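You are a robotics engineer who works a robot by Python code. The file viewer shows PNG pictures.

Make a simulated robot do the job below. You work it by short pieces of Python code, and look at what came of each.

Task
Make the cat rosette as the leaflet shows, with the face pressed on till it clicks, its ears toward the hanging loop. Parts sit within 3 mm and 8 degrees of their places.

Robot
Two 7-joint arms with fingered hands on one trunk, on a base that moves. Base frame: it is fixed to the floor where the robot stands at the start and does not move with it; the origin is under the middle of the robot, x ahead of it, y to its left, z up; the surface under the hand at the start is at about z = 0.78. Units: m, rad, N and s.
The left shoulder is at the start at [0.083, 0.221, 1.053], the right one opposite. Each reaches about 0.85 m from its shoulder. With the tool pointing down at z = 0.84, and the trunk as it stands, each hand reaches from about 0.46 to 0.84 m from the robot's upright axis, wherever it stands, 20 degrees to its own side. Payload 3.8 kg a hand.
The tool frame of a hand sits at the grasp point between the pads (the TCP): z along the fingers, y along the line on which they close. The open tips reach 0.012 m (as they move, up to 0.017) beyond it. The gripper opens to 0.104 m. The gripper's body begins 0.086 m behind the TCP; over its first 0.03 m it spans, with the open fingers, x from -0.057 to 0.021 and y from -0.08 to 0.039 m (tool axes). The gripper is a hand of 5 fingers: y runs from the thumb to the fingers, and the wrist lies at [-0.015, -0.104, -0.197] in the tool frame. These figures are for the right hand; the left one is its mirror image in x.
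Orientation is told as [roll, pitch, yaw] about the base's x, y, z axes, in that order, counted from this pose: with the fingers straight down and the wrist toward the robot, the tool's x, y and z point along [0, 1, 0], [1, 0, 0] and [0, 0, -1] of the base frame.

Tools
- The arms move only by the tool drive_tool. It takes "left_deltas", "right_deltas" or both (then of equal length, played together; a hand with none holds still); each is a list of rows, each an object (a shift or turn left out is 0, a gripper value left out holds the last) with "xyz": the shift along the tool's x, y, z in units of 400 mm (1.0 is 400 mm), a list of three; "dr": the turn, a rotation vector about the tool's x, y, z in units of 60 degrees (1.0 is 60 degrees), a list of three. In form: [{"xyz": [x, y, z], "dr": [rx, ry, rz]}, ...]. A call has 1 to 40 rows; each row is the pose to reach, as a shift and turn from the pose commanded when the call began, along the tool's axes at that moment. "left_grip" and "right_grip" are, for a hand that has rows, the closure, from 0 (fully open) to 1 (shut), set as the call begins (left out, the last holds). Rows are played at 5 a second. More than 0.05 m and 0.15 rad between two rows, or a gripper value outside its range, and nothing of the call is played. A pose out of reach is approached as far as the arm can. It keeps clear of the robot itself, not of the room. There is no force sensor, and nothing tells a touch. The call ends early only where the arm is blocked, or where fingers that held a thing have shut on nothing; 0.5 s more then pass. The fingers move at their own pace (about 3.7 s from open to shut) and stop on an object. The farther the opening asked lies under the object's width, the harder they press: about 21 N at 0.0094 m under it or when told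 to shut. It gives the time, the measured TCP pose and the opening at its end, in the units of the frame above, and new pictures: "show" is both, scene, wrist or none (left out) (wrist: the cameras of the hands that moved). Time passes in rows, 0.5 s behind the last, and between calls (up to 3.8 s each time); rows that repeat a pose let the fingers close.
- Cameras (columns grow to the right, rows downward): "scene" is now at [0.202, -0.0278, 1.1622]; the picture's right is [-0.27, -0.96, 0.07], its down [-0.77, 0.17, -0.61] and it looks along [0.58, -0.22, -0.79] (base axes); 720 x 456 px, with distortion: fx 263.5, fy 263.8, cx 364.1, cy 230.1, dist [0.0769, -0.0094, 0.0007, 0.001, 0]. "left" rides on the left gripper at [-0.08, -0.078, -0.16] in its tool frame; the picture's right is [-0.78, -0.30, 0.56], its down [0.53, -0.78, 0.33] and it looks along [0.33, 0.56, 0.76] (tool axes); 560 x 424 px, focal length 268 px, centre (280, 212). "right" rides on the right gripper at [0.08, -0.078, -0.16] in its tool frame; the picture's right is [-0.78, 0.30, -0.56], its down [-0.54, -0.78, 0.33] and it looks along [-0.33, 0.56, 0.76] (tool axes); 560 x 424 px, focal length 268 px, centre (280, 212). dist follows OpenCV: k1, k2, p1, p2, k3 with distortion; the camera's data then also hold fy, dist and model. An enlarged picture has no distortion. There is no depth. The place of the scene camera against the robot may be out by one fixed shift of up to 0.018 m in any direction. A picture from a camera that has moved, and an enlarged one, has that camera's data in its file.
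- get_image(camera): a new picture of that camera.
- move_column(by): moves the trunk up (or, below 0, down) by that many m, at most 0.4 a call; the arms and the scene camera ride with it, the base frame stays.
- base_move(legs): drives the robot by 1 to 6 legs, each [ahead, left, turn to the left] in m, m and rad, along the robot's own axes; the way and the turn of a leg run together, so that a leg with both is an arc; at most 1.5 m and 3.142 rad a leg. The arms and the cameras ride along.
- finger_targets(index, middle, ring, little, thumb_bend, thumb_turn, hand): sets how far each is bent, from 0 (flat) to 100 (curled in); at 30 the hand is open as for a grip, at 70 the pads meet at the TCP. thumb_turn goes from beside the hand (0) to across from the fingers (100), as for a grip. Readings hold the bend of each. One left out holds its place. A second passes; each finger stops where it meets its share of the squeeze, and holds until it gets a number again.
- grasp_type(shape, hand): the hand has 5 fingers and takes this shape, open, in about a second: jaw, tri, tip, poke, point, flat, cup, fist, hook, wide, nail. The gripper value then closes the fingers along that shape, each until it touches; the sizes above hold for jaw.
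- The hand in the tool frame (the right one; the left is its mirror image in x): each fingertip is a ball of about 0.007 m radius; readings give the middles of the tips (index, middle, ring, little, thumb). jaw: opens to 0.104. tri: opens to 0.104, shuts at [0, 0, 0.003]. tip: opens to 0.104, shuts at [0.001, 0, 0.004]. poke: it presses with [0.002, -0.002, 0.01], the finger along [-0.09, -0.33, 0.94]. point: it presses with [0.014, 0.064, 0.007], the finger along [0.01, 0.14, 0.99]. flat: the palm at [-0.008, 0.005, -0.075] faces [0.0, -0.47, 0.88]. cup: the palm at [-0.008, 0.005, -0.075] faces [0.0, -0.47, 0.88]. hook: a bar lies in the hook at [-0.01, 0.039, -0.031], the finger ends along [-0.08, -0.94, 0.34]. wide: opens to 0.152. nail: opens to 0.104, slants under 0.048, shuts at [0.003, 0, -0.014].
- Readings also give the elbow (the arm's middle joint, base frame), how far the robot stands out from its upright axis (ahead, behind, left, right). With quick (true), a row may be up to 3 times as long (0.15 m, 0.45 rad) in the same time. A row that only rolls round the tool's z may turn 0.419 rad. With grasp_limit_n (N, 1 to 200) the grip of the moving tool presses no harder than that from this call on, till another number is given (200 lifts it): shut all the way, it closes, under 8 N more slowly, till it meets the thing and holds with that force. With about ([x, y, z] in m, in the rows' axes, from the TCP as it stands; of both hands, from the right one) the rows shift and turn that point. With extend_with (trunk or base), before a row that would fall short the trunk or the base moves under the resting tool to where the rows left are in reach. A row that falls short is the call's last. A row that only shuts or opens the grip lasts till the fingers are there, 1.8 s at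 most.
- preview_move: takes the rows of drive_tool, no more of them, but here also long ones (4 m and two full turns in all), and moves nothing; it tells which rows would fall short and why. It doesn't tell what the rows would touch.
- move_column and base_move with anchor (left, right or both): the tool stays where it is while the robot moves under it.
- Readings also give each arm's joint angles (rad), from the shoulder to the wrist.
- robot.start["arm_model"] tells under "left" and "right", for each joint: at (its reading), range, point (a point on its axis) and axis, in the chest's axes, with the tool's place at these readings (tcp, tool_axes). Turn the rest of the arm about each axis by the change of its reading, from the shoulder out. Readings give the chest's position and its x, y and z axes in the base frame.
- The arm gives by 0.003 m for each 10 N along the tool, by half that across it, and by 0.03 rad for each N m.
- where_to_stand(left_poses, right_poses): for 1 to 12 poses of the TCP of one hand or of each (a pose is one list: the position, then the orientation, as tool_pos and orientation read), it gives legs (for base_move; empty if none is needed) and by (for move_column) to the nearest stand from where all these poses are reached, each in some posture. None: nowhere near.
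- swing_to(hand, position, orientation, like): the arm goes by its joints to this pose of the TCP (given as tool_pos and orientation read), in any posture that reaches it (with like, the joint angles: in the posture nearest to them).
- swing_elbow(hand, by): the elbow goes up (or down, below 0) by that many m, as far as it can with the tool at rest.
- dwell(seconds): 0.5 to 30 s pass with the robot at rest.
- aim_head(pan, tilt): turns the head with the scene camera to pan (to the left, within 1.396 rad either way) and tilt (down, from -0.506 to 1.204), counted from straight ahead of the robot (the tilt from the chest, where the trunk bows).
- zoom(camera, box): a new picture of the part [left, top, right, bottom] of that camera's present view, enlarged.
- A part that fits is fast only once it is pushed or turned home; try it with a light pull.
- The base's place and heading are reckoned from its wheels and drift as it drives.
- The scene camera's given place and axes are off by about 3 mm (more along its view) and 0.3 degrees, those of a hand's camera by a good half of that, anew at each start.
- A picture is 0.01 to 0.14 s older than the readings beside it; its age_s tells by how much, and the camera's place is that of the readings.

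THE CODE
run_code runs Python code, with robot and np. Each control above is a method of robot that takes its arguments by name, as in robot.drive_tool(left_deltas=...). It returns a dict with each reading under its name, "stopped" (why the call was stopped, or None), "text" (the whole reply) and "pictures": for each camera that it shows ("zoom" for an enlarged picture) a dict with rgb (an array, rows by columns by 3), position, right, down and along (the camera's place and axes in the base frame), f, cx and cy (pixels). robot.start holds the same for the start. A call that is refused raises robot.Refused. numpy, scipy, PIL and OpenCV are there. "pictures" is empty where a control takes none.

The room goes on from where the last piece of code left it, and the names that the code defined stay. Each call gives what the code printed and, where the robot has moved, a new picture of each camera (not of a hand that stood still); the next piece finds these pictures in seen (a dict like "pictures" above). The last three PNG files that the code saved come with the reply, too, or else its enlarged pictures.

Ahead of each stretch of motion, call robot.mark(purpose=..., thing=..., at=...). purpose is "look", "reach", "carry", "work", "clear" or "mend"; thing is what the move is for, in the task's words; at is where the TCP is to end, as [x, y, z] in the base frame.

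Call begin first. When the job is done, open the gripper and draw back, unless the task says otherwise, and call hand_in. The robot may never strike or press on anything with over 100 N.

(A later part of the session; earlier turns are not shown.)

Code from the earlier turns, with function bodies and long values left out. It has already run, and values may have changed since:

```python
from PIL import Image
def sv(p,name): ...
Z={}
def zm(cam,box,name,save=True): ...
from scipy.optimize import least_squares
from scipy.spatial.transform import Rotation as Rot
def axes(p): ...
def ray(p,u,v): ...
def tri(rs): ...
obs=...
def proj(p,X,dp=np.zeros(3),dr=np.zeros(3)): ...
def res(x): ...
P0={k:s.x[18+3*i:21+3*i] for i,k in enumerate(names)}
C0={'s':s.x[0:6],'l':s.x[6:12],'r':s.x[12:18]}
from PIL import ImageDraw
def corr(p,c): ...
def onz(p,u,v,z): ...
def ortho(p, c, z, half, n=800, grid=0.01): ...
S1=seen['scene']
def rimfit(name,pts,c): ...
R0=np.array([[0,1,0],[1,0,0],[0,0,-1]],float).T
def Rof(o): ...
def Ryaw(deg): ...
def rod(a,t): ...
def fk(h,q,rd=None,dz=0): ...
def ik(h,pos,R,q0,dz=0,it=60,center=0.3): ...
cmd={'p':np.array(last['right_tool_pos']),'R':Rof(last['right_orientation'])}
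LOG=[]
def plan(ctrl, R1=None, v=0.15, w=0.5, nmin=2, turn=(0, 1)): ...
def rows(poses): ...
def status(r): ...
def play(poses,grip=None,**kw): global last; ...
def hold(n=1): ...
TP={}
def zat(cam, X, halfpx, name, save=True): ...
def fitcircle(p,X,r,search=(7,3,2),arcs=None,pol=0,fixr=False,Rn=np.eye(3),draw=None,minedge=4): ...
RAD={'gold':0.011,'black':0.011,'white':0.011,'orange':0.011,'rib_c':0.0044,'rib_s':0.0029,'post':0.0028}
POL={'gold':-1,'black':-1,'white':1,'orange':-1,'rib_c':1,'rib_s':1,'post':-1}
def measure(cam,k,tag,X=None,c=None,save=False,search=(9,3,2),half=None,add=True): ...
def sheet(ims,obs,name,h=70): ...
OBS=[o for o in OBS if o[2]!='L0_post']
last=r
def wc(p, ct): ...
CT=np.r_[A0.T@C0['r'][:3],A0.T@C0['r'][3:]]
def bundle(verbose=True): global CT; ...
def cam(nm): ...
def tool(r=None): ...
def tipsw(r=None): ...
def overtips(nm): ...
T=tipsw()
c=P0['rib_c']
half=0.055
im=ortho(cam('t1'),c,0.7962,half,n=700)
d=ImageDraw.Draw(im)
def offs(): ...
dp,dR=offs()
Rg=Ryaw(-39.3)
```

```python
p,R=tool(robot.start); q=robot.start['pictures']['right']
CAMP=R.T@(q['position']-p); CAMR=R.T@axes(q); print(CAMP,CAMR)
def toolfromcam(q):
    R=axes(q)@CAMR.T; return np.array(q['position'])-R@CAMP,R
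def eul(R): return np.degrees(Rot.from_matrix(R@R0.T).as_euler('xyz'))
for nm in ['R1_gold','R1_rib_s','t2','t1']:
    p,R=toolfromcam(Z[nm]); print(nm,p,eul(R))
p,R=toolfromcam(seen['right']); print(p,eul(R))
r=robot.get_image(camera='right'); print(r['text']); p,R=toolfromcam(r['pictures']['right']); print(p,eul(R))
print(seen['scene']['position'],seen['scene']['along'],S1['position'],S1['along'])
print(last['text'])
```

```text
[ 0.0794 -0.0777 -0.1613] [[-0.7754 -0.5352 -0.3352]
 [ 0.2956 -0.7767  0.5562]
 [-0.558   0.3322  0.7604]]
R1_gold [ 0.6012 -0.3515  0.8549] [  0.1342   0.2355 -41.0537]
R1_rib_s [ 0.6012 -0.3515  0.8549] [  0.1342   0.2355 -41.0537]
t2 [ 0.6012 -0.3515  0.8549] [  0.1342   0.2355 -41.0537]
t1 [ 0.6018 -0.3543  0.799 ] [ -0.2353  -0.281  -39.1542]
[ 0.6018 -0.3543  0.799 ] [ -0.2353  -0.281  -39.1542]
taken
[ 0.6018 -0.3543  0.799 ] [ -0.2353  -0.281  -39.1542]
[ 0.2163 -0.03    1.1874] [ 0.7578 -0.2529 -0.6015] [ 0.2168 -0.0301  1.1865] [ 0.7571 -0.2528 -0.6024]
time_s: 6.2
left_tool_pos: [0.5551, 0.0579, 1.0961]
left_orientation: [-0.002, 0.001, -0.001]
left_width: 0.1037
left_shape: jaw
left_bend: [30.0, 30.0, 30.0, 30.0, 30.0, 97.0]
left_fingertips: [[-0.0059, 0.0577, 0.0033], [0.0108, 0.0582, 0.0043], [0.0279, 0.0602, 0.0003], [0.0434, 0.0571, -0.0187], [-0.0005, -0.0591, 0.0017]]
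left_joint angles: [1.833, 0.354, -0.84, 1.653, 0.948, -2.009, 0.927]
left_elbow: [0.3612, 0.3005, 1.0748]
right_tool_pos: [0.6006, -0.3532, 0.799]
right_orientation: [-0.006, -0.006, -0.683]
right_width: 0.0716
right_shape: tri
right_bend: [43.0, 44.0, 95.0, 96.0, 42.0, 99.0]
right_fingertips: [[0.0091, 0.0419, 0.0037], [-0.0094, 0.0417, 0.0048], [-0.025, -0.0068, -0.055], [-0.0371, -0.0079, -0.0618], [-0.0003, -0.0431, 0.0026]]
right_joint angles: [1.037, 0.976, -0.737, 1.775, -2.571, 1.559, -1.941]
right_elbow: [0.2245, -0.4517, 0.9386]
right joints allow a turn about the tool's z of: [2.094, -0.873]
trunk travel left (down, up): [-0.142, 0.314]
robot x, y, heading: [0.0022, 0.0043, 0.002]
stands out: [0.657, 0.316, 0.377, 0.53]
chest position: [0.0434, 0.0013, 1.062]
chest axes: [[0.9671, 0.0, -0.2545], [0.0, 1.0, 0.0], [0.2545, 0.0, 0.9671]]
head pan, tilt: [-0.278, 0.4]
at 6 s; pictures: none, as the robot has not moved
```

```python
CAMP=np.array([0.08,-0.078,-0.16])
# mean camera rotation in tool frame
Rs=[tool(robot.start)[1].T@axes(robot.start['pictures']['right']),TP['R1_gold'][1].T@axes(Z['R1_gold']),tool()[1].T@axes(seen['right'])]
CAMR=Rot.from_matrix(Rs).mean().as_matrix()
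n0=len(OBS); ims=[]
for k in ['gold','black','rib_c','rib_s']: ims.append(measure('right',k,'R2',c=wc(seen['right'],CT),search=(18,3,2)))
RD={'R0':robot.start,'R1':LOG[0][1],'R2':LOG[1][1]}
for t,rd in RD.items():
    p,R,_,_=fk('right',rd['right_joint angles'],rd); print(t,'fk',p,eul(R),'tool',tool(rd)[0],'cam',toolfromcam(Z[t+'_gold'])[0])
print([l[0]['p'] for l in LOG])
def bundle(verbose=True):
    global CT,EE
    O=list(OBS)+[({'s':'scene','l':'left','r':'right'}[n[0]],{'s':'S0','l':'L0','r':'R0'}[n[0]],n,k,np.array([u,v])) for k in obs for n,u,v in obs[k]]
    ks=sorted({o[3] for o in O}); tags=sorted({o[1] for o in O}); nt=len(tags)
    AX={o[2]:axes(Z[o[2]]) for o in O}
    mu=np.zeros((nt,6)); sd=np.tile([0.0007]*3+[0.001]*3,(nt,1))
    for i,t in enumerate(tags):
        if t in RD:
            nm=[o[2] for o in O if o[1]==t][0]; pc,Rc=toolfromcam(Z[nm]); pt,Rt=tool(RD[t])
            mu[i,:3]=(pt-pc)/2; mu[i,3:]=Rot.from_matrix(Rt@Rc.T).as_rotvec()/2; sd[i]/=1.4
    def f(x):
        E=x[18:18+6*nt].reshape(-1,6); P=x[18+6*nt:].reshape(-1,3); out=[]
        for j,(cm,tag,nm,k,uv) in enumerate(O):
            p=Z[nm]; A=AX[nm]
            ct=x[6:12] if cm=='left' else x[12:18]
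            c=np.r_[x[:3],A@x[3:6]] if cm=='scene' else np.r_[A@ct[:3],A@ct[3:]]
            c=c+E[tags.index(tag)]; d=P[ks.index(k)]-p['position']-c[:3]; d=(d-np.cross(c[3:],d))@A
            out+=list((np.array([p['cx']+p['f']*d[0]/d[2],p['cy']+p['f']*d[1]/d[2]])-uv)/(0.5 if j<len(OBS) else 1.0))
        out+=list(x[0:3]/0.01)+list(x[3:6]/0.005)+list(x[6:9]/0.0015)+list(x[9:12]/0.003)+list(x[12:15]/0.0015)+list(x[15:18]/0.003)
        out+=list(((E-mu)/sd).ravel())
        zs=np.array([P[ks.index(k)][2] for k in ['gold','black','white','orange']]); out+=list((zs-zs.mean())/0.0001)
        return np.array(out)
    x0=np.concatenate([np.zeros(18+6*nt)]+[P0[k] for k in ks])
    s=least_squares(f,x0,x_scale=0.001,max_nfev=8); x=s.x
    cov=np.sqrt(np.diag(np.linalg.inv(s.jac.T@s.jac)))
    CT=x[12:18].copy(); E=x[18:18+6*nt].reshape(-1,6); EE=dict(zip(tags,E))
    C0['s']=np.r_[x[:3],axes(S1)@x[3:6]]
    for i,k in enumerate(ks): P0[k]=x[18+6*nt+3*i:21+6*nt+3*i].copy()
    if verbose:
        print('cost',s.cost,len(s.fun)); print(x[:18].reshape(3,6)); print('sd',cov[12:18])
        for t,e in zip(tags,E): print(t,(e*1000).round(2))
        for i,k in enumerate(ks):
            if k[:3] not in('peg','eye'): print(k,P0[k],cov[18+6*nt+3*i:21+6*nt+3*i])
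bundle()
def camtool(nm):
    # the hand camera of a picture, in the tool frame
    q=dict(Z[nm]); q['position']=CAMP.copy(); q['right'],q['down'],q['along']=CAMR.T
    return corr(q,wc(q,CT))
def truetool(tag):
    nm=[o[2] for o in OBS if o[1]==tag][0]; q=corr(Z[nm],wc(Z[nm],CT)+EE[tag]); qt=camtool(nm)
    R=axes(q)@axes(qt).T; return q['position']-R@qt['position'],R
for t in RD: p,R=truetool(t); print(t,p,eul(R))
print('rib in tool',R.T@(P0['rib_c']-p))
def overtool(nm):
    q=camtool(nm); im=Image.fromarray(q['rgb']); d=ImageDraw.Draw(im)
    for X in np.array(last['right_fingertips'])[[0,1,4]]:
        v=X-q['position']; v/=np.linalg.norm(v); a=np.cross(v,[0,0,1]); a/=np.linalg.norm(a); b=np.cross(v,a)
        t=np.linspace(0,6.3,60); uv=proj(q,X+0.007*(np.outer(np.cos(t),a)+np.outer(np.sin(t),b)))
        d.line([tuple(x) for x in uv],fill=(255,0,0))
    im.save(nm+'.png')
zm('right',[175,195,385,354],'t1',False); overtool('t1')
```

```text
R2_gold [ 0.5595 -0.267   0.7958] r 11.10 [291.6 224.8] 90/90
R2_black [ 0.7065 -0.2887  0.7958] r 11.11 [288.7 208.2] 90/90
R2_rib_c [ 0.6016 -0.3535  0.7988] r 4.37 [297.6 214.7] 90/90
R2_rib_s [ 0.5836 -0.3561  0.7988] r 2.95 [294.5 211.9] 90/90
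R0 fk [ 0.4755 -0.3309  1.05  ] [-0.0046  0.0354 -0.0338] tool [ 0.4751 -0.3305  1.0503] cam [ 0.4755 -0.3314  1.0516]
R1 fk [ 0.6016 -0.3516  0.8565] [  0.1153   0.1403 -41.0289] tool [ 0.6019 -0.3525  0.8565] cam [ 0.601  -0.3523  0.8563]
R2 fk [ 0.5999 -0.3524  0.7986] [ -0.4142  -0.3149 -39.2276] tool [ 0.6006 -0.3532  0.799 ] cam [ 0.6016 -0.3552  0.8004]
[array([ 0.6013, -0.3516,  0.855 ]), array([ 0.6001, -0.3514,  0.7993])]
cost 8.131003199458346 184
[[ 0.005  -0.0001 -0.0065 -0.0023  0.0027 -0.0022]
 [-0.0009 -0.0005 -0.0009 -0.0007 -0.0008 -0.0017]
 [-0.      0.0002  0.0015  0.001  -0.0011  0.0019]]
sd [0.0011 0.001  0.001  0.0017 0.0016 0.0018]
L0 [ 0.03  0.02  0.3  -0.01 -0.05  0.21]
R0 [-0.11  0.55 -0.74  0.59  0.18  0.16]
R1 [ 0.31 -0.03  0.1   0.06  0.3   0.44]
R2 [-0.5   0.78 -0.79 -0.55 -0.19 -0.61]
S0 [ 0.11 -0.06 -0.07  0.06  0.21 -0.13]
S1 [-0.08  0.06  0.03 -0.19 -0.07  0.09]
black [ 0.7043 -0.2883  0.7966] [0.001  0.0009 0.0014]
gold [ 0.5583 -0.2666  0.7966] [0.0009 0.0009 0.0014]
loop [ 0.5569 -0.0795  0.7964] [0.001  0.0011 0.0015]
nose [ 0.7259 -0.1677  0.8012] [0.0012 0.001  0.0015]
orange [0.4873 0.0458 0.7966] [0.0011 0.0014 0.0014]
post [ 0.4697 -0.1016  0.8399] [0.001  0.0011 0.0015]
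rib_c [ 0.6    -0.3526  0.7996] [0.0009 0.0008 0.0014]
rib_s [ 0.5821 -0.355   0.7996] [0.0009 0.0008 0.0014]
white [ 0.7017 -0.0502  0.7966] [0.0012 0.0012 0.0014]
R0 [ 0.4754 -0.3307  1.0508] [-0.0278  0.0454  0.0245]
R1 [ 0.6013 -0.3523  0.8564] [  0.0636   0.2274 -41.0116]
R2 [ 0.6011 -0.3545  0.7997] [ -0.3148  -0.3324 -39.1722]
rib in tool [ 0.0008 -0.0021  0.0001]
at 6 s; pictures: t1.png
```

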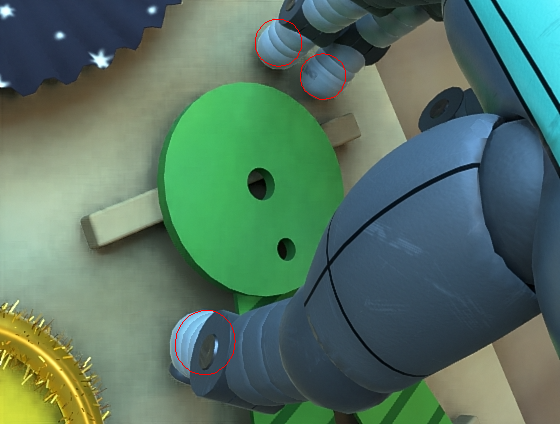

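```python
Rg=Ryaw(-39.3)
pz=[(np.array([0.5999,-0.3521,0.8013]),Rg)]
r=play(pz*6,grip=1.0,grasp_limit_n=8)
zm('right',[175,195,385,354],'t1',False); overtool('t1')
```

```text
t 7.8 stopped None | pos [0.6009, -0.3534, 0.8026] ori deg [  0.06  -0.06 -39.13] meas-cmd mm [ 1.  -1.3  1.3]
 width 0.0482 bend [52.0, 53.0, 96.0, 98.0, 51.0, 100.0] 
 tips [[0.009, 0.0311, 0.0035], [-0.0083, 0.03, 0.0031], [-0.0256, -0.0069, -0.0564], [-0.0359, -0.0083, -0.0643], [0.0001, -0.0343, 0.0028]] 
 q [1.037, 0.981, -0.73, 1.78, -2.56, 1.557, -1.939] chest [0.0436, 0.0012, 1.062]
at 8 s; pictures: scene, right, t1.png
```

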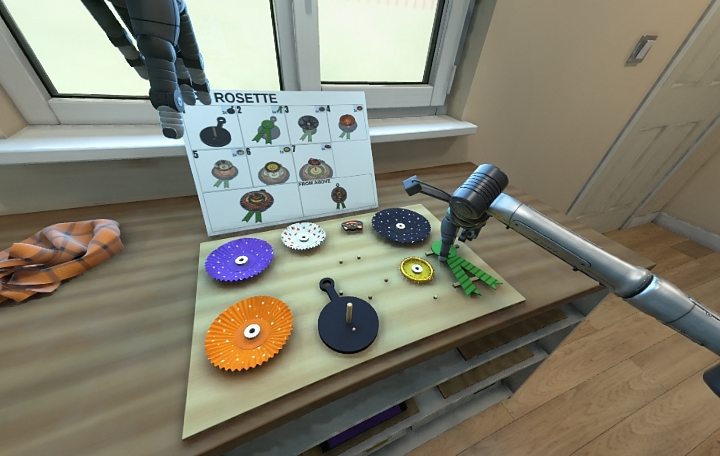

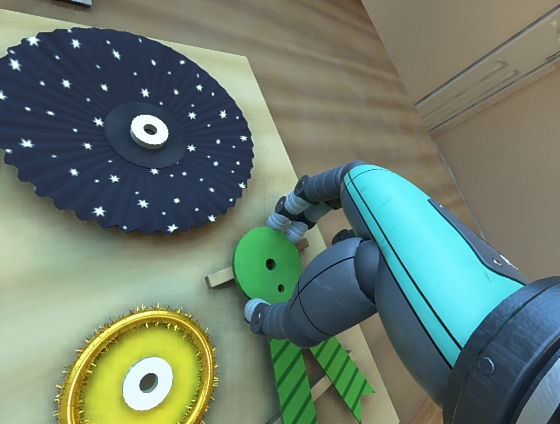

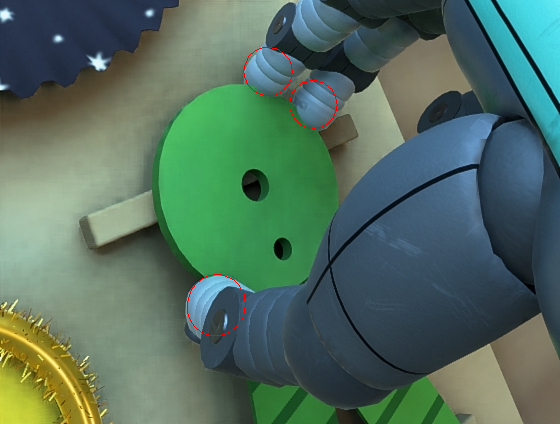

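```python
robot.mark(purpose='carry',thing='green ribbon',at=[0.470,-0.102,0.802])
r=play(plan([cmd['p']+[0,0,0.035]],v=0.04))
zm('right',[175,195,385,354],'t1',False); overtool('t1')
zat('scene',cmd['p']+[-0.03,0,0],70,'t3')
```

```text
t 9.2 stopped None | pos [0.6001, -0.3514, 0.838] ori deg [  0.06  -0.06 -39.13] meas-cmd mm [0.2 0.7 1.7]
 width 0.0466 bend [52.0, 53.0, 100.0, 100.0, 51.0, 99.0] 
 tips [[0.0091, 0.0307, 0.0033], [-0.0085, 0.0295, 0.0047], [-0.0245, -0.0053, -0.065], [-0.0364, -0.0062, -0.0703], [0.0013, -0.0347, 0.0028]] 
 q [1.103, 0.981, -0.712, 1.796, -2.522, 1.63, -1.969] chest [0.0435, 0.0013, 1.062]
at 9 s; pictures: scene, right, t1.png, t3.png
```

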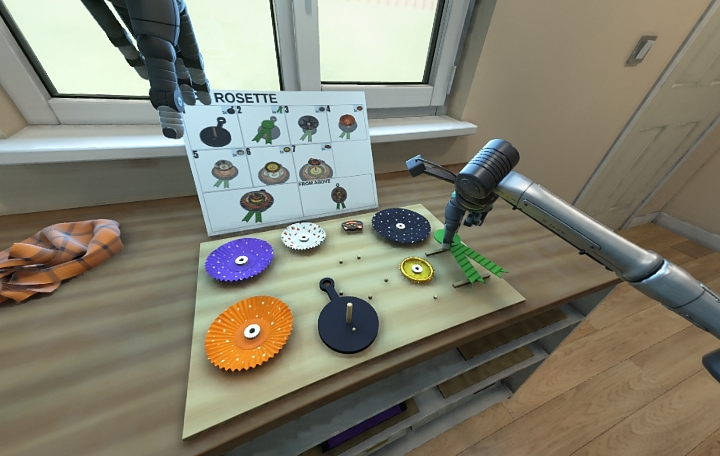

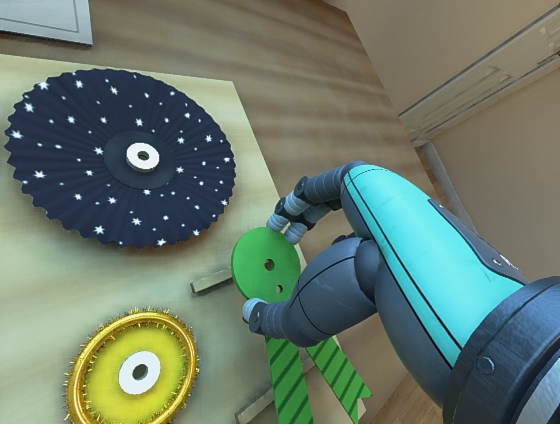

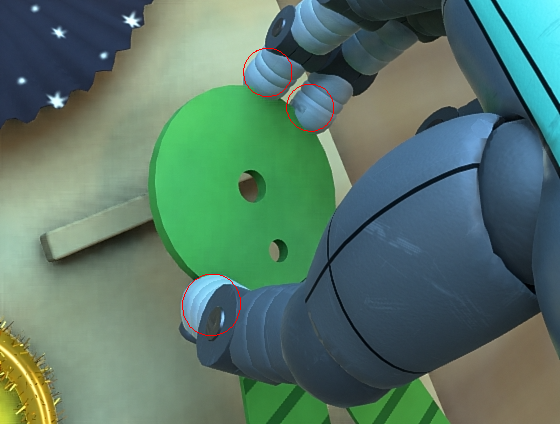

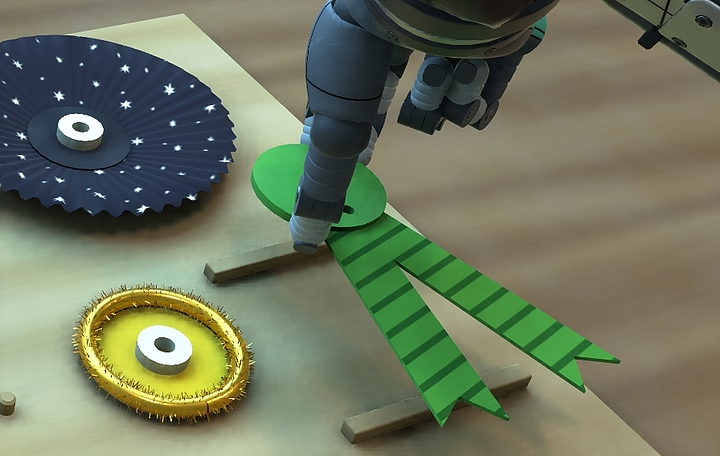

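```python
RD['R3']=LOG[-1][1]
for k in ['gold','black']: measure('right',k,'R3',c=wc(seen['right'],CT),search=(18,3,2))
for k in ['gold','black','white','orange']: measure('scene',k,'S3',search=(10,3,2))
zm('right',[240,305,397,424],'t2')
zm('right',[215,222,325,305],'t4')
```

```text
R3_gold [ 0.5586 -0.2665  0.7966] r 11.02 [276.5 221.9] 90/90
R3_black [ 0.7046 -0.2884  0.7966] r 11.05 [277.1 207.5] 90/90
S3_gold [ 0.5583 -0.2666  0.7966] r 11.04 [357.7 224.4] 90/90
S3_black [ 0.7041 -0.2885  0.7966] r 11.09 [360.3 226.6] 89/90
S3_white [ 0.7015 -0.0503  0.7966] r 4.25 [349.4 222.6] 90/90
S3_orange [0.4873 0.0458 0.7966] r 11.02 [350.  227.9] 90/90
at 9 s; pictures: t2.png, t4.png
```

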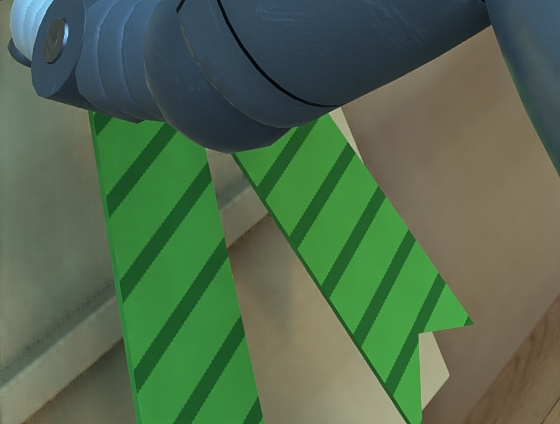

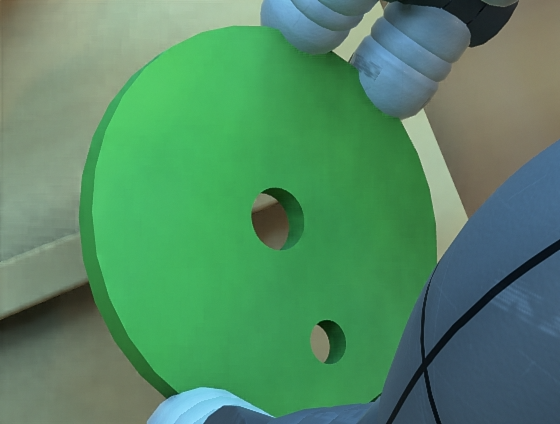

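```python
bundle(False)
def camw(nm,tag):
    p=Z[nm]
    if p['rgb'].shape[1]==720: return corr(p,C0['s']+EE[tag])
    return corr(p,wc(p,CT)+EE[tag])
ra=camw('r_rib','R0'); sa=camw('s_rib','S0')
tp={'a':((156,338),(425,397)),'b':((209.5,370),(500,391)),'c':((293,393),(593,360)),'d':((349.5,397),(640,331)),'n1':((200,329),(450,368)),'n2':((323,368),(588,326)),'cr':((309.5,203),(399,214))}
ang=np.arctan2(*(P0['rib_c']-P0['rib_s'])[1::-1]); Rr0=Rot.from_euler('z',ang).as_matrix(); print('rib yaw',np.degrees(ang))
RM={'c0':np.zeros(3),'s0':Rr0.T@(P0['rib_s']-P0['rib_c'])}
for k,(a,b) in tp.items():
    X,e=tri([ray(ra,*a),ray(sa,*b)]); RM[k]=Rr0.T@(X-P0['rib_c']); print(k,RM[k],e)
pT,RT=truetool('R3'); print(pT,eul(RT),pT-cmd['p'])
qt=camtool('t4'); im=Image.fromarray(qt['rgb'])
c1=fitcircle(qt,onz(qt,278,218,0.003),0.0043,draw=im,search=(4,2,2)); c2=fitcircle(qt,onz(qt,328,342,0.003),0.0029,draw=im,search=(4,2,2)); print(c1,c2)
c3=fitcircle(qt,c1[0],0.028,draw=im,search=(4,2,2),arcs=[(-60,55),(130,175)]); print(c3); im.save('a.png')
ow=[(qt,'c0',c1[2]),(qt,'s0',c2[2]),(camtool('t2'),'d',(474,324)),(camtool('t2'),'n2',(419,333))]
sc=camw('t3','S3')
os_=[('a',(442,426)),('b',(509,418)),('c',(584,388)),('d',(620,360)),('n1',(461,396)),('n2',(575,356)),('cr',(396.5,260))]
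def f(x):
    R=Rot.from_rotvec(x[3:6]).as_matrix()@RT.T@Rr0; out=[]
    for q,k,uv in ow: out+=list((proj(q,x[:3]+R@RM[k])-uv)/(0.5 if k[-1]=='0' else 1.5))
    for k,uv in os_: out+=list((proj(sc,pT+RT@(x[:3]+R@RM[k]))-uv)/1.0)
    return out
s=least_squares(f,np.zeros(6),x_scale=0.001); print(s.x,np.round(s.fun,1))
ribp=s.x[:3]; ribR=Rot.from_rotvec(s.x[3:6]).as_matrix()@RT.T@Rr0
print('rib world euler',np.degrees(Rot.from_matrix(RT@ribR).as_euler('xyz')))
# backing: direction of the loop and of the pin
pin=onz(camw('s_base','S0'),385.5,307.5,0.7996); print('pin',pin,np.degrees(np.arctan2(*(P0['post']-pin)[1::-1])),np.linalg.norm((P0['post']-pin)[:2]),'loop',np.degrees(np.arctan2(*(P0['loop']-P0['post'])[1::-1])))
```

```text
rib yaw 7.856081678926613
a [-0.123   0.0443 -0.0015] [np.float64(0.04), np.float64(0.04)]
b [-0.1288  0.0191 -0.0019] [np.float64(0.07), np.float64(0.07)]
c [-0.1285 -0.0183 -0.001 ] [np.float64(0.36), np.float64(0.36)]
d [-0.123  -0.0442 -0.0021] [np.float64(0.04), np.float64(0.04)]
n1 [-0.1149  0.0285 -0.0019] [np.float64(0.27), np.float64(0.27)]
n2 [-0.1149 -0.0286 -0.0021] [np.float64(0.2), np.float64(0.2)]
cr [-0.0483  0.0006 -0.0012] [np.float64(0.54), np.float64(0.54)]
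[ 0.6004 -0.3524  0.8378] [  0.1146  -0.1048 -39.1946] [ 0.0005 -0.0003  0.0015]
(array([ 0.0017, -0.0025,  0.003 ]), np.float64(0.004348714948886043), array([278.1011, 218.6713]), '90/90') (array([-0.0118, -0.0145,  0.003 ]), np.float64(0.002954571763365391), array([328.2311, 341.97  ]), '89/90')
(array([ 0.0018, -0.0024,  0.003 ]), np.float64(0.028012908103735534), array([277.6709, 217.8079]), '50/54')
[ 0.0018 -0.0026  0.0027 -0.0061  0.0036 -0.0244] [ 0.3  0.6 -0.2 -0.4  0.2 -1.  -0.5  0.6  0.9 -1.  -0.9 -0.1  0.3 -0.7  1.6  0.3 -0.9  1.2 -0.2  0.4 -1.5 -0.6]
rib world euler [-0.1246 -0.387   9.255 ]
pin [ 0.4529 -0.1063  0.7996] 15.94459210857747 0.017627064811588013 loop 14.263087681402077
at 9 s; pictures: a.png
```

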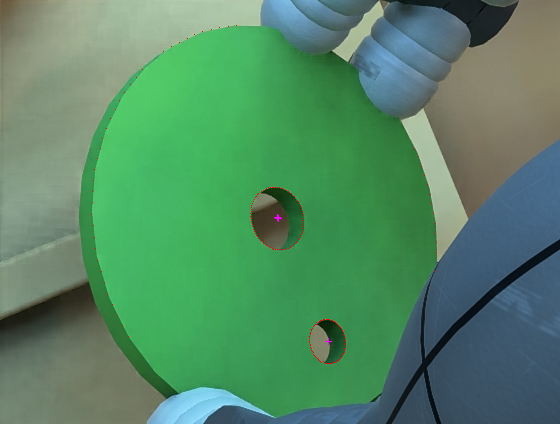

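```python
Rp=Ryaw(-34.2)
tg=P0['post']-Rp@ribp; tg[2]=0.900
pl=plan([cmd['p']+[0,0,0.075],tg+[0.01,-0.02,0.03],tg],Rp,v=0.13)
print(robot.preview_move(right_deltas=rows(pl))['text'])
r=play(pl); RD['R4']=LOG[-1][1]
zm('right',[215,222,325,305],'t4')
zat('right',P0['post']-[0,0,0.02],60,'t1')
zat('scene',P0['post'],70,'t3')
```

```text
every row is in reach
right fingertips at the last pose, as now bent (base frame): [[0.501, -0.115, 0.897], [0.491, -0.128, 0.897], [0.453, -0.123, 0.966], [0.445, -0.132, 0.971], [0.443, -0.085, 0.898]]
t 12.9 stopped None | pos [0.4715, -0.1066, 0.9006] ori deg [ -0.11   0.29 -34.09] meas-cmd mm [ 0.5 -2.1  0.6]
 width 0.0463 bend [53.0, 53.0, 100.0, 100.0, 51.0, 100.0] 
 tips [[0.0086, 0.0286, 0.0038], [-0.0085, 0.0295, 0.0047], [-0.0256, -0.004, -0.066], [-0.0364, -0.0062, -0.0703], [0.0013, -0.0347, 0.0028]] 
 q [1.965, 0.693, -1.557, 2.189, -2.005, 1.892, -1.152] chest [0.0434, 0.0013, 1.0621]
at 13 s; pictures: scene, right, t4.png, t1.png, t3.png
```

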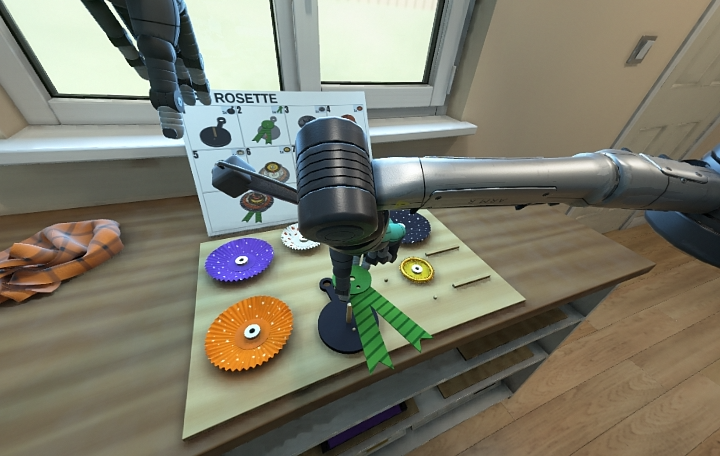

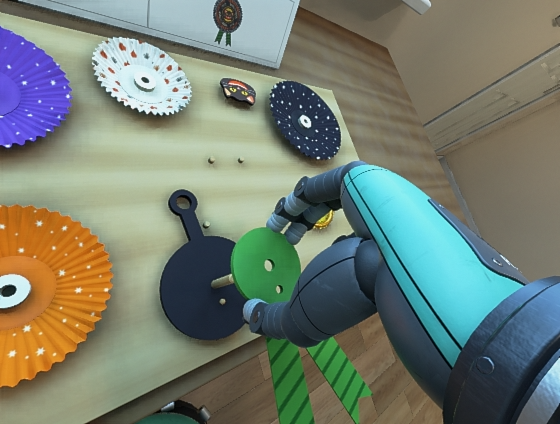

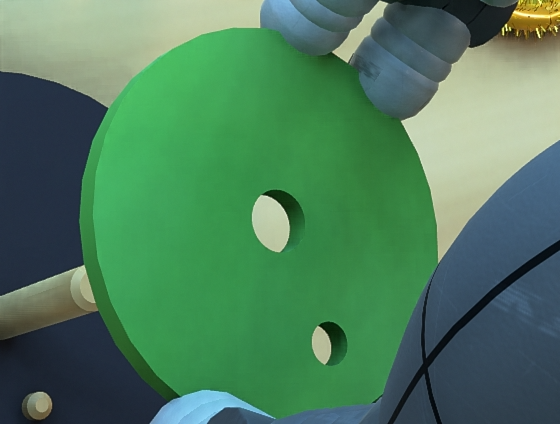

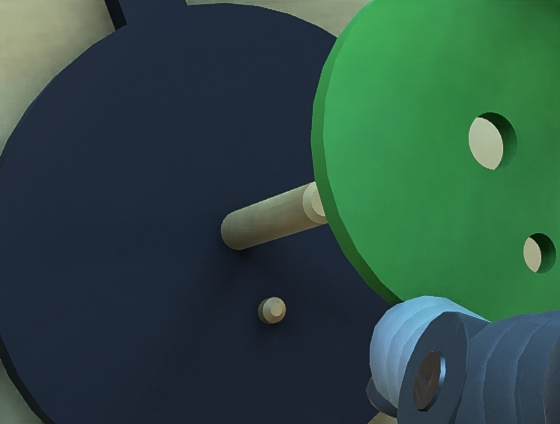

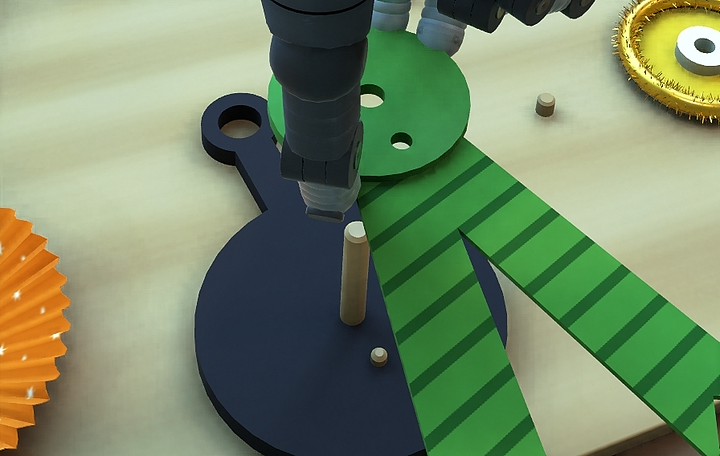

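```python
n0=len(OBS); ims=[]
for k in ['black','white']: ims.append(measure('right',k,'R4',c=wc(seen['right'],CT),search=(14,3,2)))
RAD['orange']=0.0043; POL['orange']=1
ims.append(measure('right','orange','R4',c=wc(seen['right'],CT),search=(14,3,2)))
RAD['orange']=0.011; POL['orange']=-1
for k in ['gold','orange','post']: ims.append(measure('scene',k,'S4',search=(8,3,2) if k!='post' else (4,2,2)))
bundle(False)
def measure2(cm,k,tag,X,r,arcs,half,pol=0,search=(5,2,2),fixr=False,add=True):
    nm=f'{tag}_{k}'; p=zat(cm,X,half,nm,False); q=camw(nm,tag); im=Image.fromarray(p['rgb'])
    Xf,r,uv,inl=fitcircle(q,X,r,pol=pol,draw=im,search=search,arcs=arcs,fixr=fixr); print(nm,Xf,'r %.2f'%(r*1000),inl)
    if add: OBS.append((cm,tag,nm,k,uv))
    return im,Xf,uv,q
P0['base']=np.r_[P0['post'][:2],0.7966]
a=measure2('right','base','R4',P0['base'],0.05,[(-30,0),(205,240)],75,pol=1); a[0].save('a.png')
a=measure2('scene','base','S4',P0['base'],0.05,[(30,72),(-100,-62)],60,pol=1,add=False); a[0].save('b.png')
q=camw('s_base','S0'); f_=fitcircle(q,P0['base'],0.05,arcs=[(-100,-12),(30,72)],pol=1,search=(4,2,2)); print(f_); OBS.append(('scene','S0','s_base','base',f_[2]))
a=measure2('right','loop','R4',P0['loop'],0.014,[(-100,60)],47,pol=1)
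a=measure2('scene','loop','S4',P0['loop'],0.014,[(-55,75)],60,pol=1,fixr=True)
a=measure2('right','post','R4',P0['post'],0.0028,[(30,200)],47,pol=-1,search=(3,2,2),fixr=True); a[0].save('c.png')
bundle()
```

```text
R4_black [ 0.7051 -0.2894  0.7967] r 11.18 [284.9 211.6] 89/90
R4_white [ 0.7027 -0.0505  0.7967] r 4.30 [282.3 209.7] 90/90
R4_orange [0.4879 0.0459 0.7967] r 4.31 [ 48.4 213.3] 75/90
S4_gold [ 0.5584 -0.2663  0.7967] r 11.05 [357.7 224.8] 90/90
S4_orange [0.4874 0.046  0.7967] r 11.01 [350.1 228.3] 90/90
S4_post [ 0.4698 -0.1015  0.8399] r 2.92 [357.8 225.9] 57/90
R4_base [ 0.4691 -0.1019  0.7966] r 50.11 13/22
S4_base [ 0.4692 -0.1017  0.7966] r 49.98 24/27
(array([ 0.4693, -0.1021,  0.7966]), np.float64(0.0499668546035048), array([355.0654, 270.1239]), '44/44')
R4_loop [ 0.5565 -0.0796  0.7967] r 13.99 54/54
S4_loop [ 0.5565 -0.0795  0.7967] r 14.00 44/44
R4_post [ 0.4692 -0.1021  0.8401] r 2.80 34/57
cost 11.226012422160688 242
[[ 0.0049 -0.0007 -0.0061 -0.0028  0.0017 -0.0024]
 [-0.0007 -0.0006 -0.0011 -0.0012 -0.0011 -0.0016]
 [ 0.0001  0.0004  0.0016  0.0017 -0.002   0.0016]]
sd [0.001  0.0009 0.001  0.0012 0.0011 0.0014]
L0 [ 0.01 -0.02  0.31  0.04 -0.02  0.25]
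R0 [-0.07  0.48 -0.79  0.52  0.2   0.14]
R1 [0.16 0.09 0.18 0.09 0.38 0.47]
R2 [-0.63  0.94 -0.65 -0.54 -0.14 -0.58]
R3 [-0.17  0.16  0.09 -0.57  1.15  0.72]
R4 [-0.01  0.03 -0.31 -0.67  1.72  0.58]
S0 [ 0.09 -0.03 -0.1  -0.02  0.21 -0.14]
S1 [-0.04 -0.01  0.03 -0.01 -0.    0.07]
S3 [-0.04 -0.02  0.03  0.04 -0.06  0.18]
S4 [ 0.01  0.05  0.02 -0.12  0.   -0.1 ]
base [ 0.4693 -0.1017  0.7968] [0.0009 0.0009 0.0014]
black [ 0.7039 -0.288   0.7969] [0.0009 0.0008 0.0013]
gold [ 0.5582 -0.2664  0.7969] [0.0008 0.0008 0.0013]
loop [ 0.5566 -0.0794  0.7968] [0.0009 0.0009 0.0013]
nose [ 0.7255 -0.1674  0.8016] [0.001  0.0009 0.0014]
orange [0.4871 0.0458 0.7969] [0.0009 0.001  0.0013]
post [ 0.4693 -0.1017  0.8405] [0.0009 0.0009 0.0013]
rib_c [ 0.5998 -0.3523  0.7998] [0.0008 0.0008 0.0013]
rib_s [ 0.582  -0.3547  0.7998] [0.0008 0.0008 0.0013]
white [ 0.7012 -0.0501  0.7969] [0.001  0.0009 0.0013]
at 13 s; pictures: a.png, b.png, c.png
```

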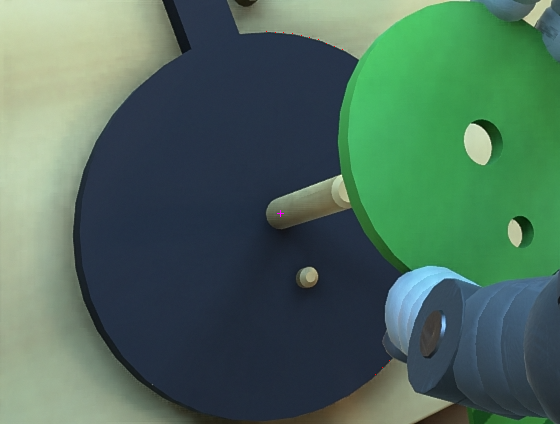

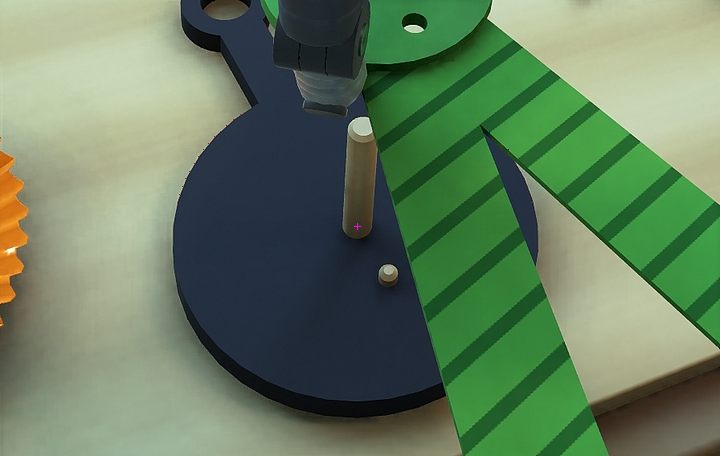

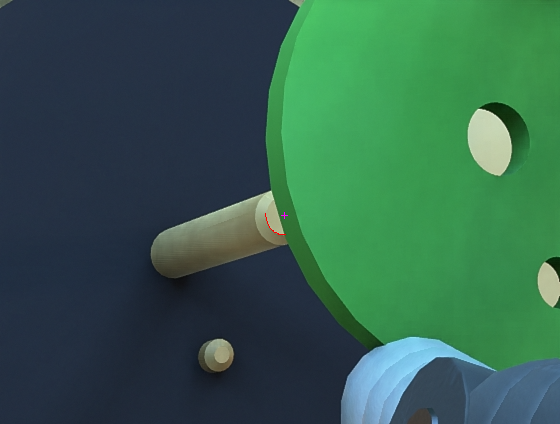

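```python
pT,RT=truetool('R4'); print(pT,eul(RT),pT-cmd['p'])
qw=camw('t4','R4'); sc=camw('t3','S4')
Xc=pT+RT@ribp; Xs=Xc+RT@ribR@RM['s0']
w1=fitcircle(qw,Xc,0.0043,search=(4,2,2)); w2=fitcircle(qw,Xs,0.0029,search=(4,2,2))
s1=fitcircle(sc,Xc,0.0043,search=(4,2,2),arcs=[(-170,0)],fixr=True); s2=fitcircle(sc,Xs,0.0029,search=(4,2,2))
print(w1,w2,s1,s2,sep='\n')
Hc,e1=tri([ray(qw,*w1[2]),ray(sc,*s1[2])]); Hs,e2=tri([ray(qw,*w2[2]),ray(sc,*s2[2])]); print(Hc,e1,Hs,e2)
print('in tool',RT.T@(Hc-pT),'yaw',np.degrees(np.arctan2(*(w1[0]-w2[0])[1::-1])),'off',Hc-P0['post'])
print('pin',tri([ray(camw('R4_post','R4'),222,354.5),ray(camw('S4_base','S4'),388,269)]))
```

```text
[ 0.4716 -0.1063  0.9007] [  0.0031   0.2254 -34.102 ] [ 0.0006 -0.0018  0.0007]
(array([ 0.47  , -0.1033,  0.898 ]), np.float64(0.0043371664436884765), array([278.7103, 220.6847]), '84/90')
(array([ 0.4525, -0.1079,  0.898 ]), np.float64(0.0029442676680488103), array([329.7317, 343.588 ]), '88/90')
(array([ 0.4703, -0.1029,  0.898 ]), 0.0043, array([369.6518,  95.7258]), '54/57')
(array([ 0.4529, -0.1075,  0.898 ]), np.float64(0.0029234243794392235), array([401.5137, 140.8218]), '88/90')
[ 0.4699 -0.1028  0.8985] [np.float64(0.09), np.float64(0.09)] [ 0.4525 -0.1074  0.8986] [np.float64(0.08), np.float64(0.08)]
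in tool [ 0.0019 -0.0033  0.0022] yaw 14.930063985568754 off [ 0.0006 -0.0012  0.058 ]
pin (array([ 0.4518, -0.106 ,  0.8013]), [np.float64(0.04), np.float64(0.04)])
at 13 s; pictures: none, as the robot has not moved
```

```python
def locate(cm,tag,ks,search=(14,3,2)):
    # pose of a camera from known landmarks
    EE[tag]=np.zeros(6); O=[]
    for k in ks:
        nm=f'{tag}_{k}'; p=zat(cm,P0[k],60 if cm=='scene' else 47,nm,False); q=camw(nm,tag)
        try:
            if k=='loop': f_=fitcircle(q,P0[k],0.014,arcs=[(-60,60)],pol=1,search=search,fixr=True)
            else: f_=fitcircle(q,P0[k],RAD[k],pol=POL[k],search=search)
        except Exception as e: print(nm,'fail'); continue
        a,b=map(int,f_[3].split('/'))
        good=a>0.6*b and abs(f_[1]-(0.014 if k=='loop' else RAD[k]))<0.0004
        print(' ',nm,((f_[0]-P0[k])*1000).round(1),'r %.2f'%(f_[1]*1000),f_[3],good)
        if good: O.append((nm,k,f_[2]))
    mu=np.zeros(6)
    if cm=='right':
        RD[tag]={k:v for k,v in last.items() if k!='pictures'}; pc,Rc=toolfromcam(p); pt,Rt=tool(); mu=np.r_[(pt-pc)/2,Rot.from_matrix(Rt@Rc.T).as_rotvec()/2]
    def f(e):
        EE[tag]=e; return np.concatenate([(proj(camw(nm,tag),P0[k])-uv)/0.5 for nm,k,uv in O]+[(e-mu)/np.array([0.0005]*3+[0.0008]*3)])
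    s=least_squares(f,mu+1e-6,x_scale=0.001); EE[tag]=s.x; print(tag,(s.x*1000).round(2),'cost %.1f'%s.cost)
    for nm,k,uv in O: OBS.append((cm,tag,nm,k,uv))
    if cm=='right':
        q=camw(nm,tag); qt=camtool(nm); R=axes(q)@axes(qt).T; p=q['position']-R@qt['position']
        print('true tool',p,eul(R),'-cmd',((p-cmd['p'])*1000).round(2)); return p,R
ribp=RT.T@(Hc-pT)
r=play(plan([cmd['p']+[-0.0006,0.0011,-0.052]],Ryaw(-34.8),v=0.04))
pT,RT=locate('right','R5',['black','white','loop']); locate('scene','S5',['gold','orange'])
zm('right',[215,222,325,305],'t4'); zat('scene',P0['post'],60,'t3')
def ribcheck(tr,ts):
    qw=camw('t4',tr); sc=camw('t3',ts)
    Xc=pT+RT@ribp; Xs=Xc+RT@ribR@RM['s0']
    w1=fitcircle(qw,Xc,0.0043,search=(5,2,2)); w2=fitcircle(qw,Xs,0.0029,search=(5,2,2)); s2=fitcircle(sc,Xs,0.0029,search=(5,2,2))
    print(w1,w2,s2,sep='\n'); print(tri([ray(qw,*w2[2]),ray(sc,*s2[2])]))
    print('yaw',np.degrees(np.arctan2(*(w1[0]-w2[0])[1::-1])),'off mm',(w1[0]-P0['post'])*1000)
ribcheck('R5','S5')
```

```text
t 14.6 stopped None | pos [0.4708, -0.103, 0.8495] ori deg [ -0.06   0.17 -34.61] meas-cmd mm [0.4 0.4 1.5]
 width 0.0463 bend [53.0, 53.0, 100.0, 100.0, 51.0, 100.0] 
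 tips [[0.0086, 0.0286, 0.0038], [-0.0085, 0.0295, 0.0047], [-0.0256, -0.004, -0.066], [-0.0364, -0.0062, -0.0703], [0.0013, -0.0347, 0.0028]] 
 q [2.002, 0.668, -1.759, 2.192, -2.056, 1.763, -1.045] chest [0.0434, 0.0002, 1.064]
  R5_black [-0.2  0.5  0. ] r 11.08 90/90 True
  R5_white [ 0.2 -0.   0. ] r 4.28 90/90 True
  R5_loop [0.4 0.2 0. ] r 14.00 40/40 True
R5 [-0.73 -0.09  0.35 -0.38 -0.12  1.16] cost 1.1
true tool [ 0.471  -0.1038  0.849 ] [ -0.0559   0.2111 -34.6183] -cmd [ 0.65 -0.45  1.04]
  S5_gold [ 0.1 -0.1  0. ] r 11.03 90/90 True
  S5_orange [ 0.1 -0.   0. ] r 11.01 90/90 True
S5 [-0.04  0.03 -0.02  0.01  0.05  0.05] cost 0.0
(array([ 0.4694, -0.1005,  0.8469]), np.float64(0.00431146151760043), array([278.9264, 220.6927]), '90/90')
(array([ 0.4519, -0.105 ,  0.8469]), np.float64(0.0029174129104458267), array([329.8579, 343.5785]), '90/90')
(array([ 0.452 , -0.1049,  0.8469]), np.float64(0.0029070276854730333), array([386.6674, 267.3457]), '90/90')
(array([ 0.4519, -0.1049,  0.847 ]), [np.float64(0.02), np.float64(0.02)])
yaw 14.373399921678297 off mm [0.0689 1.1583 6.3229]
at 15 s; pictures: scene, right, t4.png, t3.png
```

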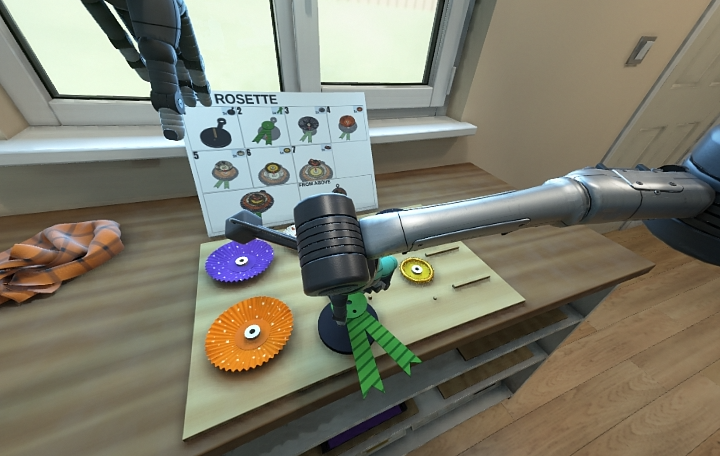

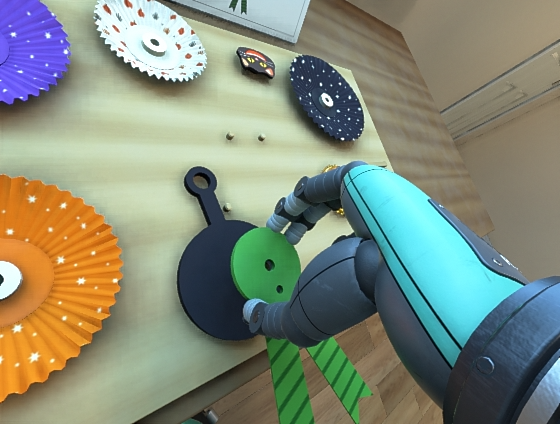

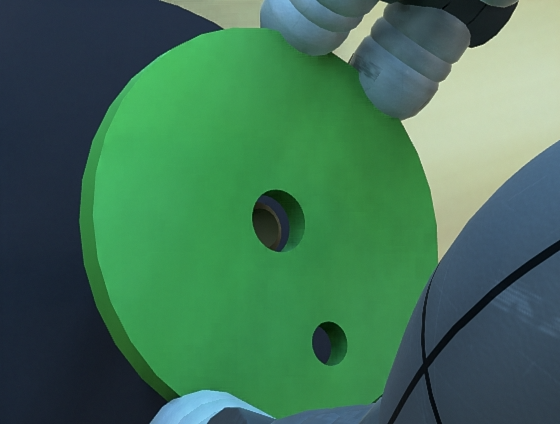

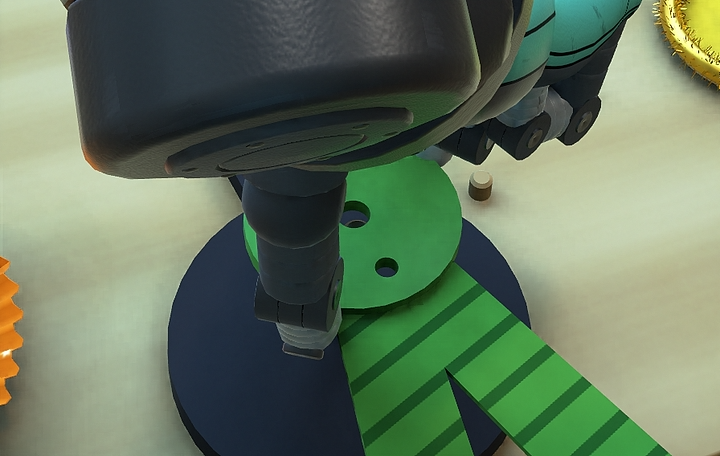

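```python
p0=cmd['p'].copy(); R_=cmd['R']
pl=[(p0+[0,-0.0009,-dz],R_) for dz in (0.001,0.0025,0.0045,0.007,0.010,0.013)]
r=play(pl)
pT,RT=locate('right','R6',['black','white','loop']); locate('scene','S6',['gold','orange'])
zm('right',[215,222,325,305],'t4'); zat('scene',P0['post'],60,'t3')
ribcheck('R6','S6')
```

```text
t 16.1 stopped None | pos [0.4705, -0.1052, 0.8367] ori deg [ -0.06   0.17 -34.61] meas-cmd mm [ 0.1 -0.9  1.7]
 width 0.0463 bend [53.0, 53.0, 100.0, 100.0, 51.0, 100.0] 
 tips [[0.0086, 0.0286, 0.0038], [-0.0085, 0.0295, 0.0047], [-0.0256, -0.004, -0.066], [-0.0364, -0.0062, -0.0703], [0.0013, -0.0347, 0.0028]] 
 q [1.983, 0.67, -1.78, 2.194, -2.086, 1.747, -1.033] chest [0.0433, 0.0002, 1.064]
  R6_black [-0.5 -1.   0. ] r 11.12 89/90 True
  R6_white [-0.1 -1.   0. ] r 4.30 90/90 True
  R6_loop [-0.5 -1.1  0. ] r 14.00 40/40 True
R6 [ 0.71  1.21 -0.35 -1.05  0.25 -0.27] cost 2.5
true tool [ 0.4709 -0.1056  0.8364] [ -0.0249   0.1894 -34.6453] -cmd [ 0.54 -1.32  1.42]
  S6_gold [-0. -0.  0.] r 11.04 90/90 True
  S6_orange [ 0.  -0.1  0. ] r 11.01 90/90 True
S6 [-0.01  0.03  0.01  0.   -0.01  0.06] cost 0.0
(array([ 0.4693, -0.102 ,  0.8342]), np.float64(0.00413672892662599), array([277.4236, 221.054 ]), '61/90')
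(array([ 0.4518, -0.1068,  0.8343]), np.float64(0.002916248752422173), array([330.4383, 343.6175]), '90/90')
(array([ 0.4518, -0.1067,  0.8343]), np.float64(0.0029195322198852184), array([391.0836, 296.8067]), '90/90')
(array([ 0.4518, -0.1067,  0.8344]), [np.float64(0.04), np.float64(0.04)])
yaw 15.412863345898183 off mm [-0.0526 -0.3535 -6.2913]
at 16 s; pictures: scene, right, t4.png, t3.png
```

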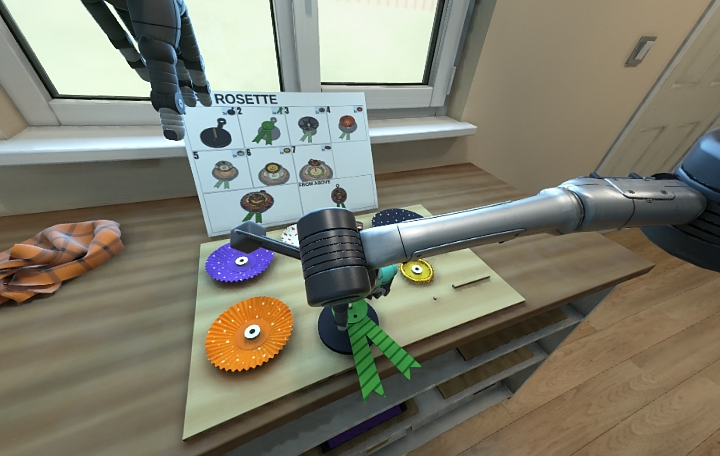

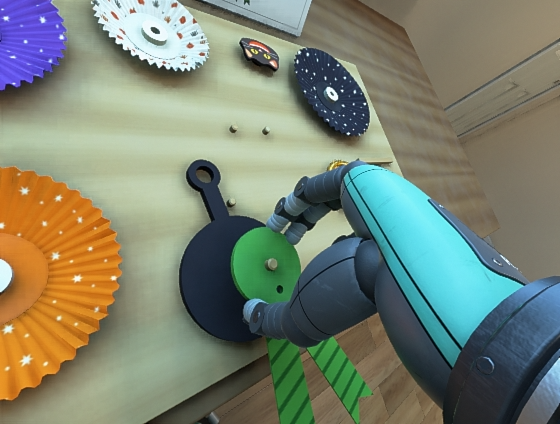

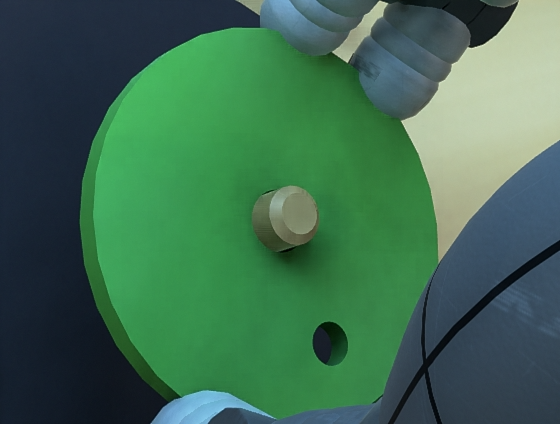

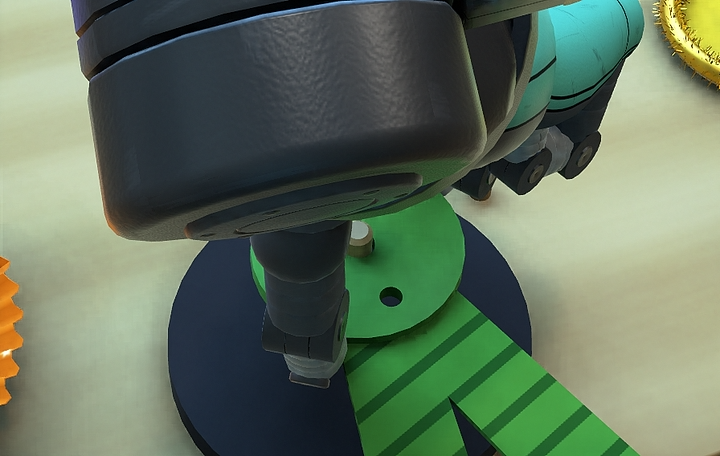

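```python
r=play(plan([cmd['p']+[0,0.0006,-0.0284]],v=0.025))
pT,RT=locate('right','R7',['black','white','loop']); locate('scene','S7',['gold','orange'])
zm('right',[215,222,325,305],'t4'); zat('scene',P0['base'],60,'t3')
ribcheck('R7','S7')
```

```text
t 18.1 stopped None | pos [0.4698, -0.1047, 0.8077] ori deg [  0.06   0.   -34.72] meas-cmd mm [-0.6 -1.   1.1]
 width 0.0463 bend [53.0, 54.0, 100.0, 100.0, 50.0, 100.0] 
 tips [[0.0086, 0.0286, 0.0038], [-0.0087, 0.0287, 0.0037], [-0.0256, -0.004, -0.066], [-0.0364, -0.0062, -0.0703], [0.0013, -0.0347, 0.0028]] 
 q [1.934, 0.656, -1.827, 2.183, -2.155, 1.717, -1.0] chest [0.0431, 0.0002, 1.0641]
  R7_black [1.2 2.  0. ] r 11.09 88/90 True
  R7_white [0.8 1.4 0. ] r 4.27 61/90 True
  R7_loop [0.9 1.2 0. ] r 14.00 40/40 True
R7 [-0.91 -0.78  0.19 -0.46  0.05 -2.18] cost 2.2
true tool [ 0.4708 -0.105   0.8078] [  0.003    0.042  -34.6606] -cmd [ 0.37 -1.3   1.22]
  S7_gold [0.5 0.7 0. ] r 11.86 10/90 False
  S7_orange [-0.  0.  0.] r 11.02 90/90 True
S7 [ 0.   -0.02 -0.   -0.02 -0.   -0.02] cost 0.0
(array([ 0.4691, -0.1017,  0.8056]), np.float64(0.004368259133252522), array([279.2441, 221.1156]), '57/90')
(array([ 0.4516, -0.1062,  0.8056]), np.float64(0.0029203219575530143), array([330.4695, 344.1385]), '90/90')
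(array([ 0.4514, -0.1062,  0.8056]), np.float64(0.002911813810931783), array([389.4691, 263.5254]), '90/90')
(array([ 0.4515, -0.1062,  0.8055]), [np.float64(0.04), np.float64(0.04)])
yaw 14.444309431132009 off mm [ -0.2627  -0.0223 -34.8992]
at 18 s; pictures: scene, right, t4.png, t3.png
```

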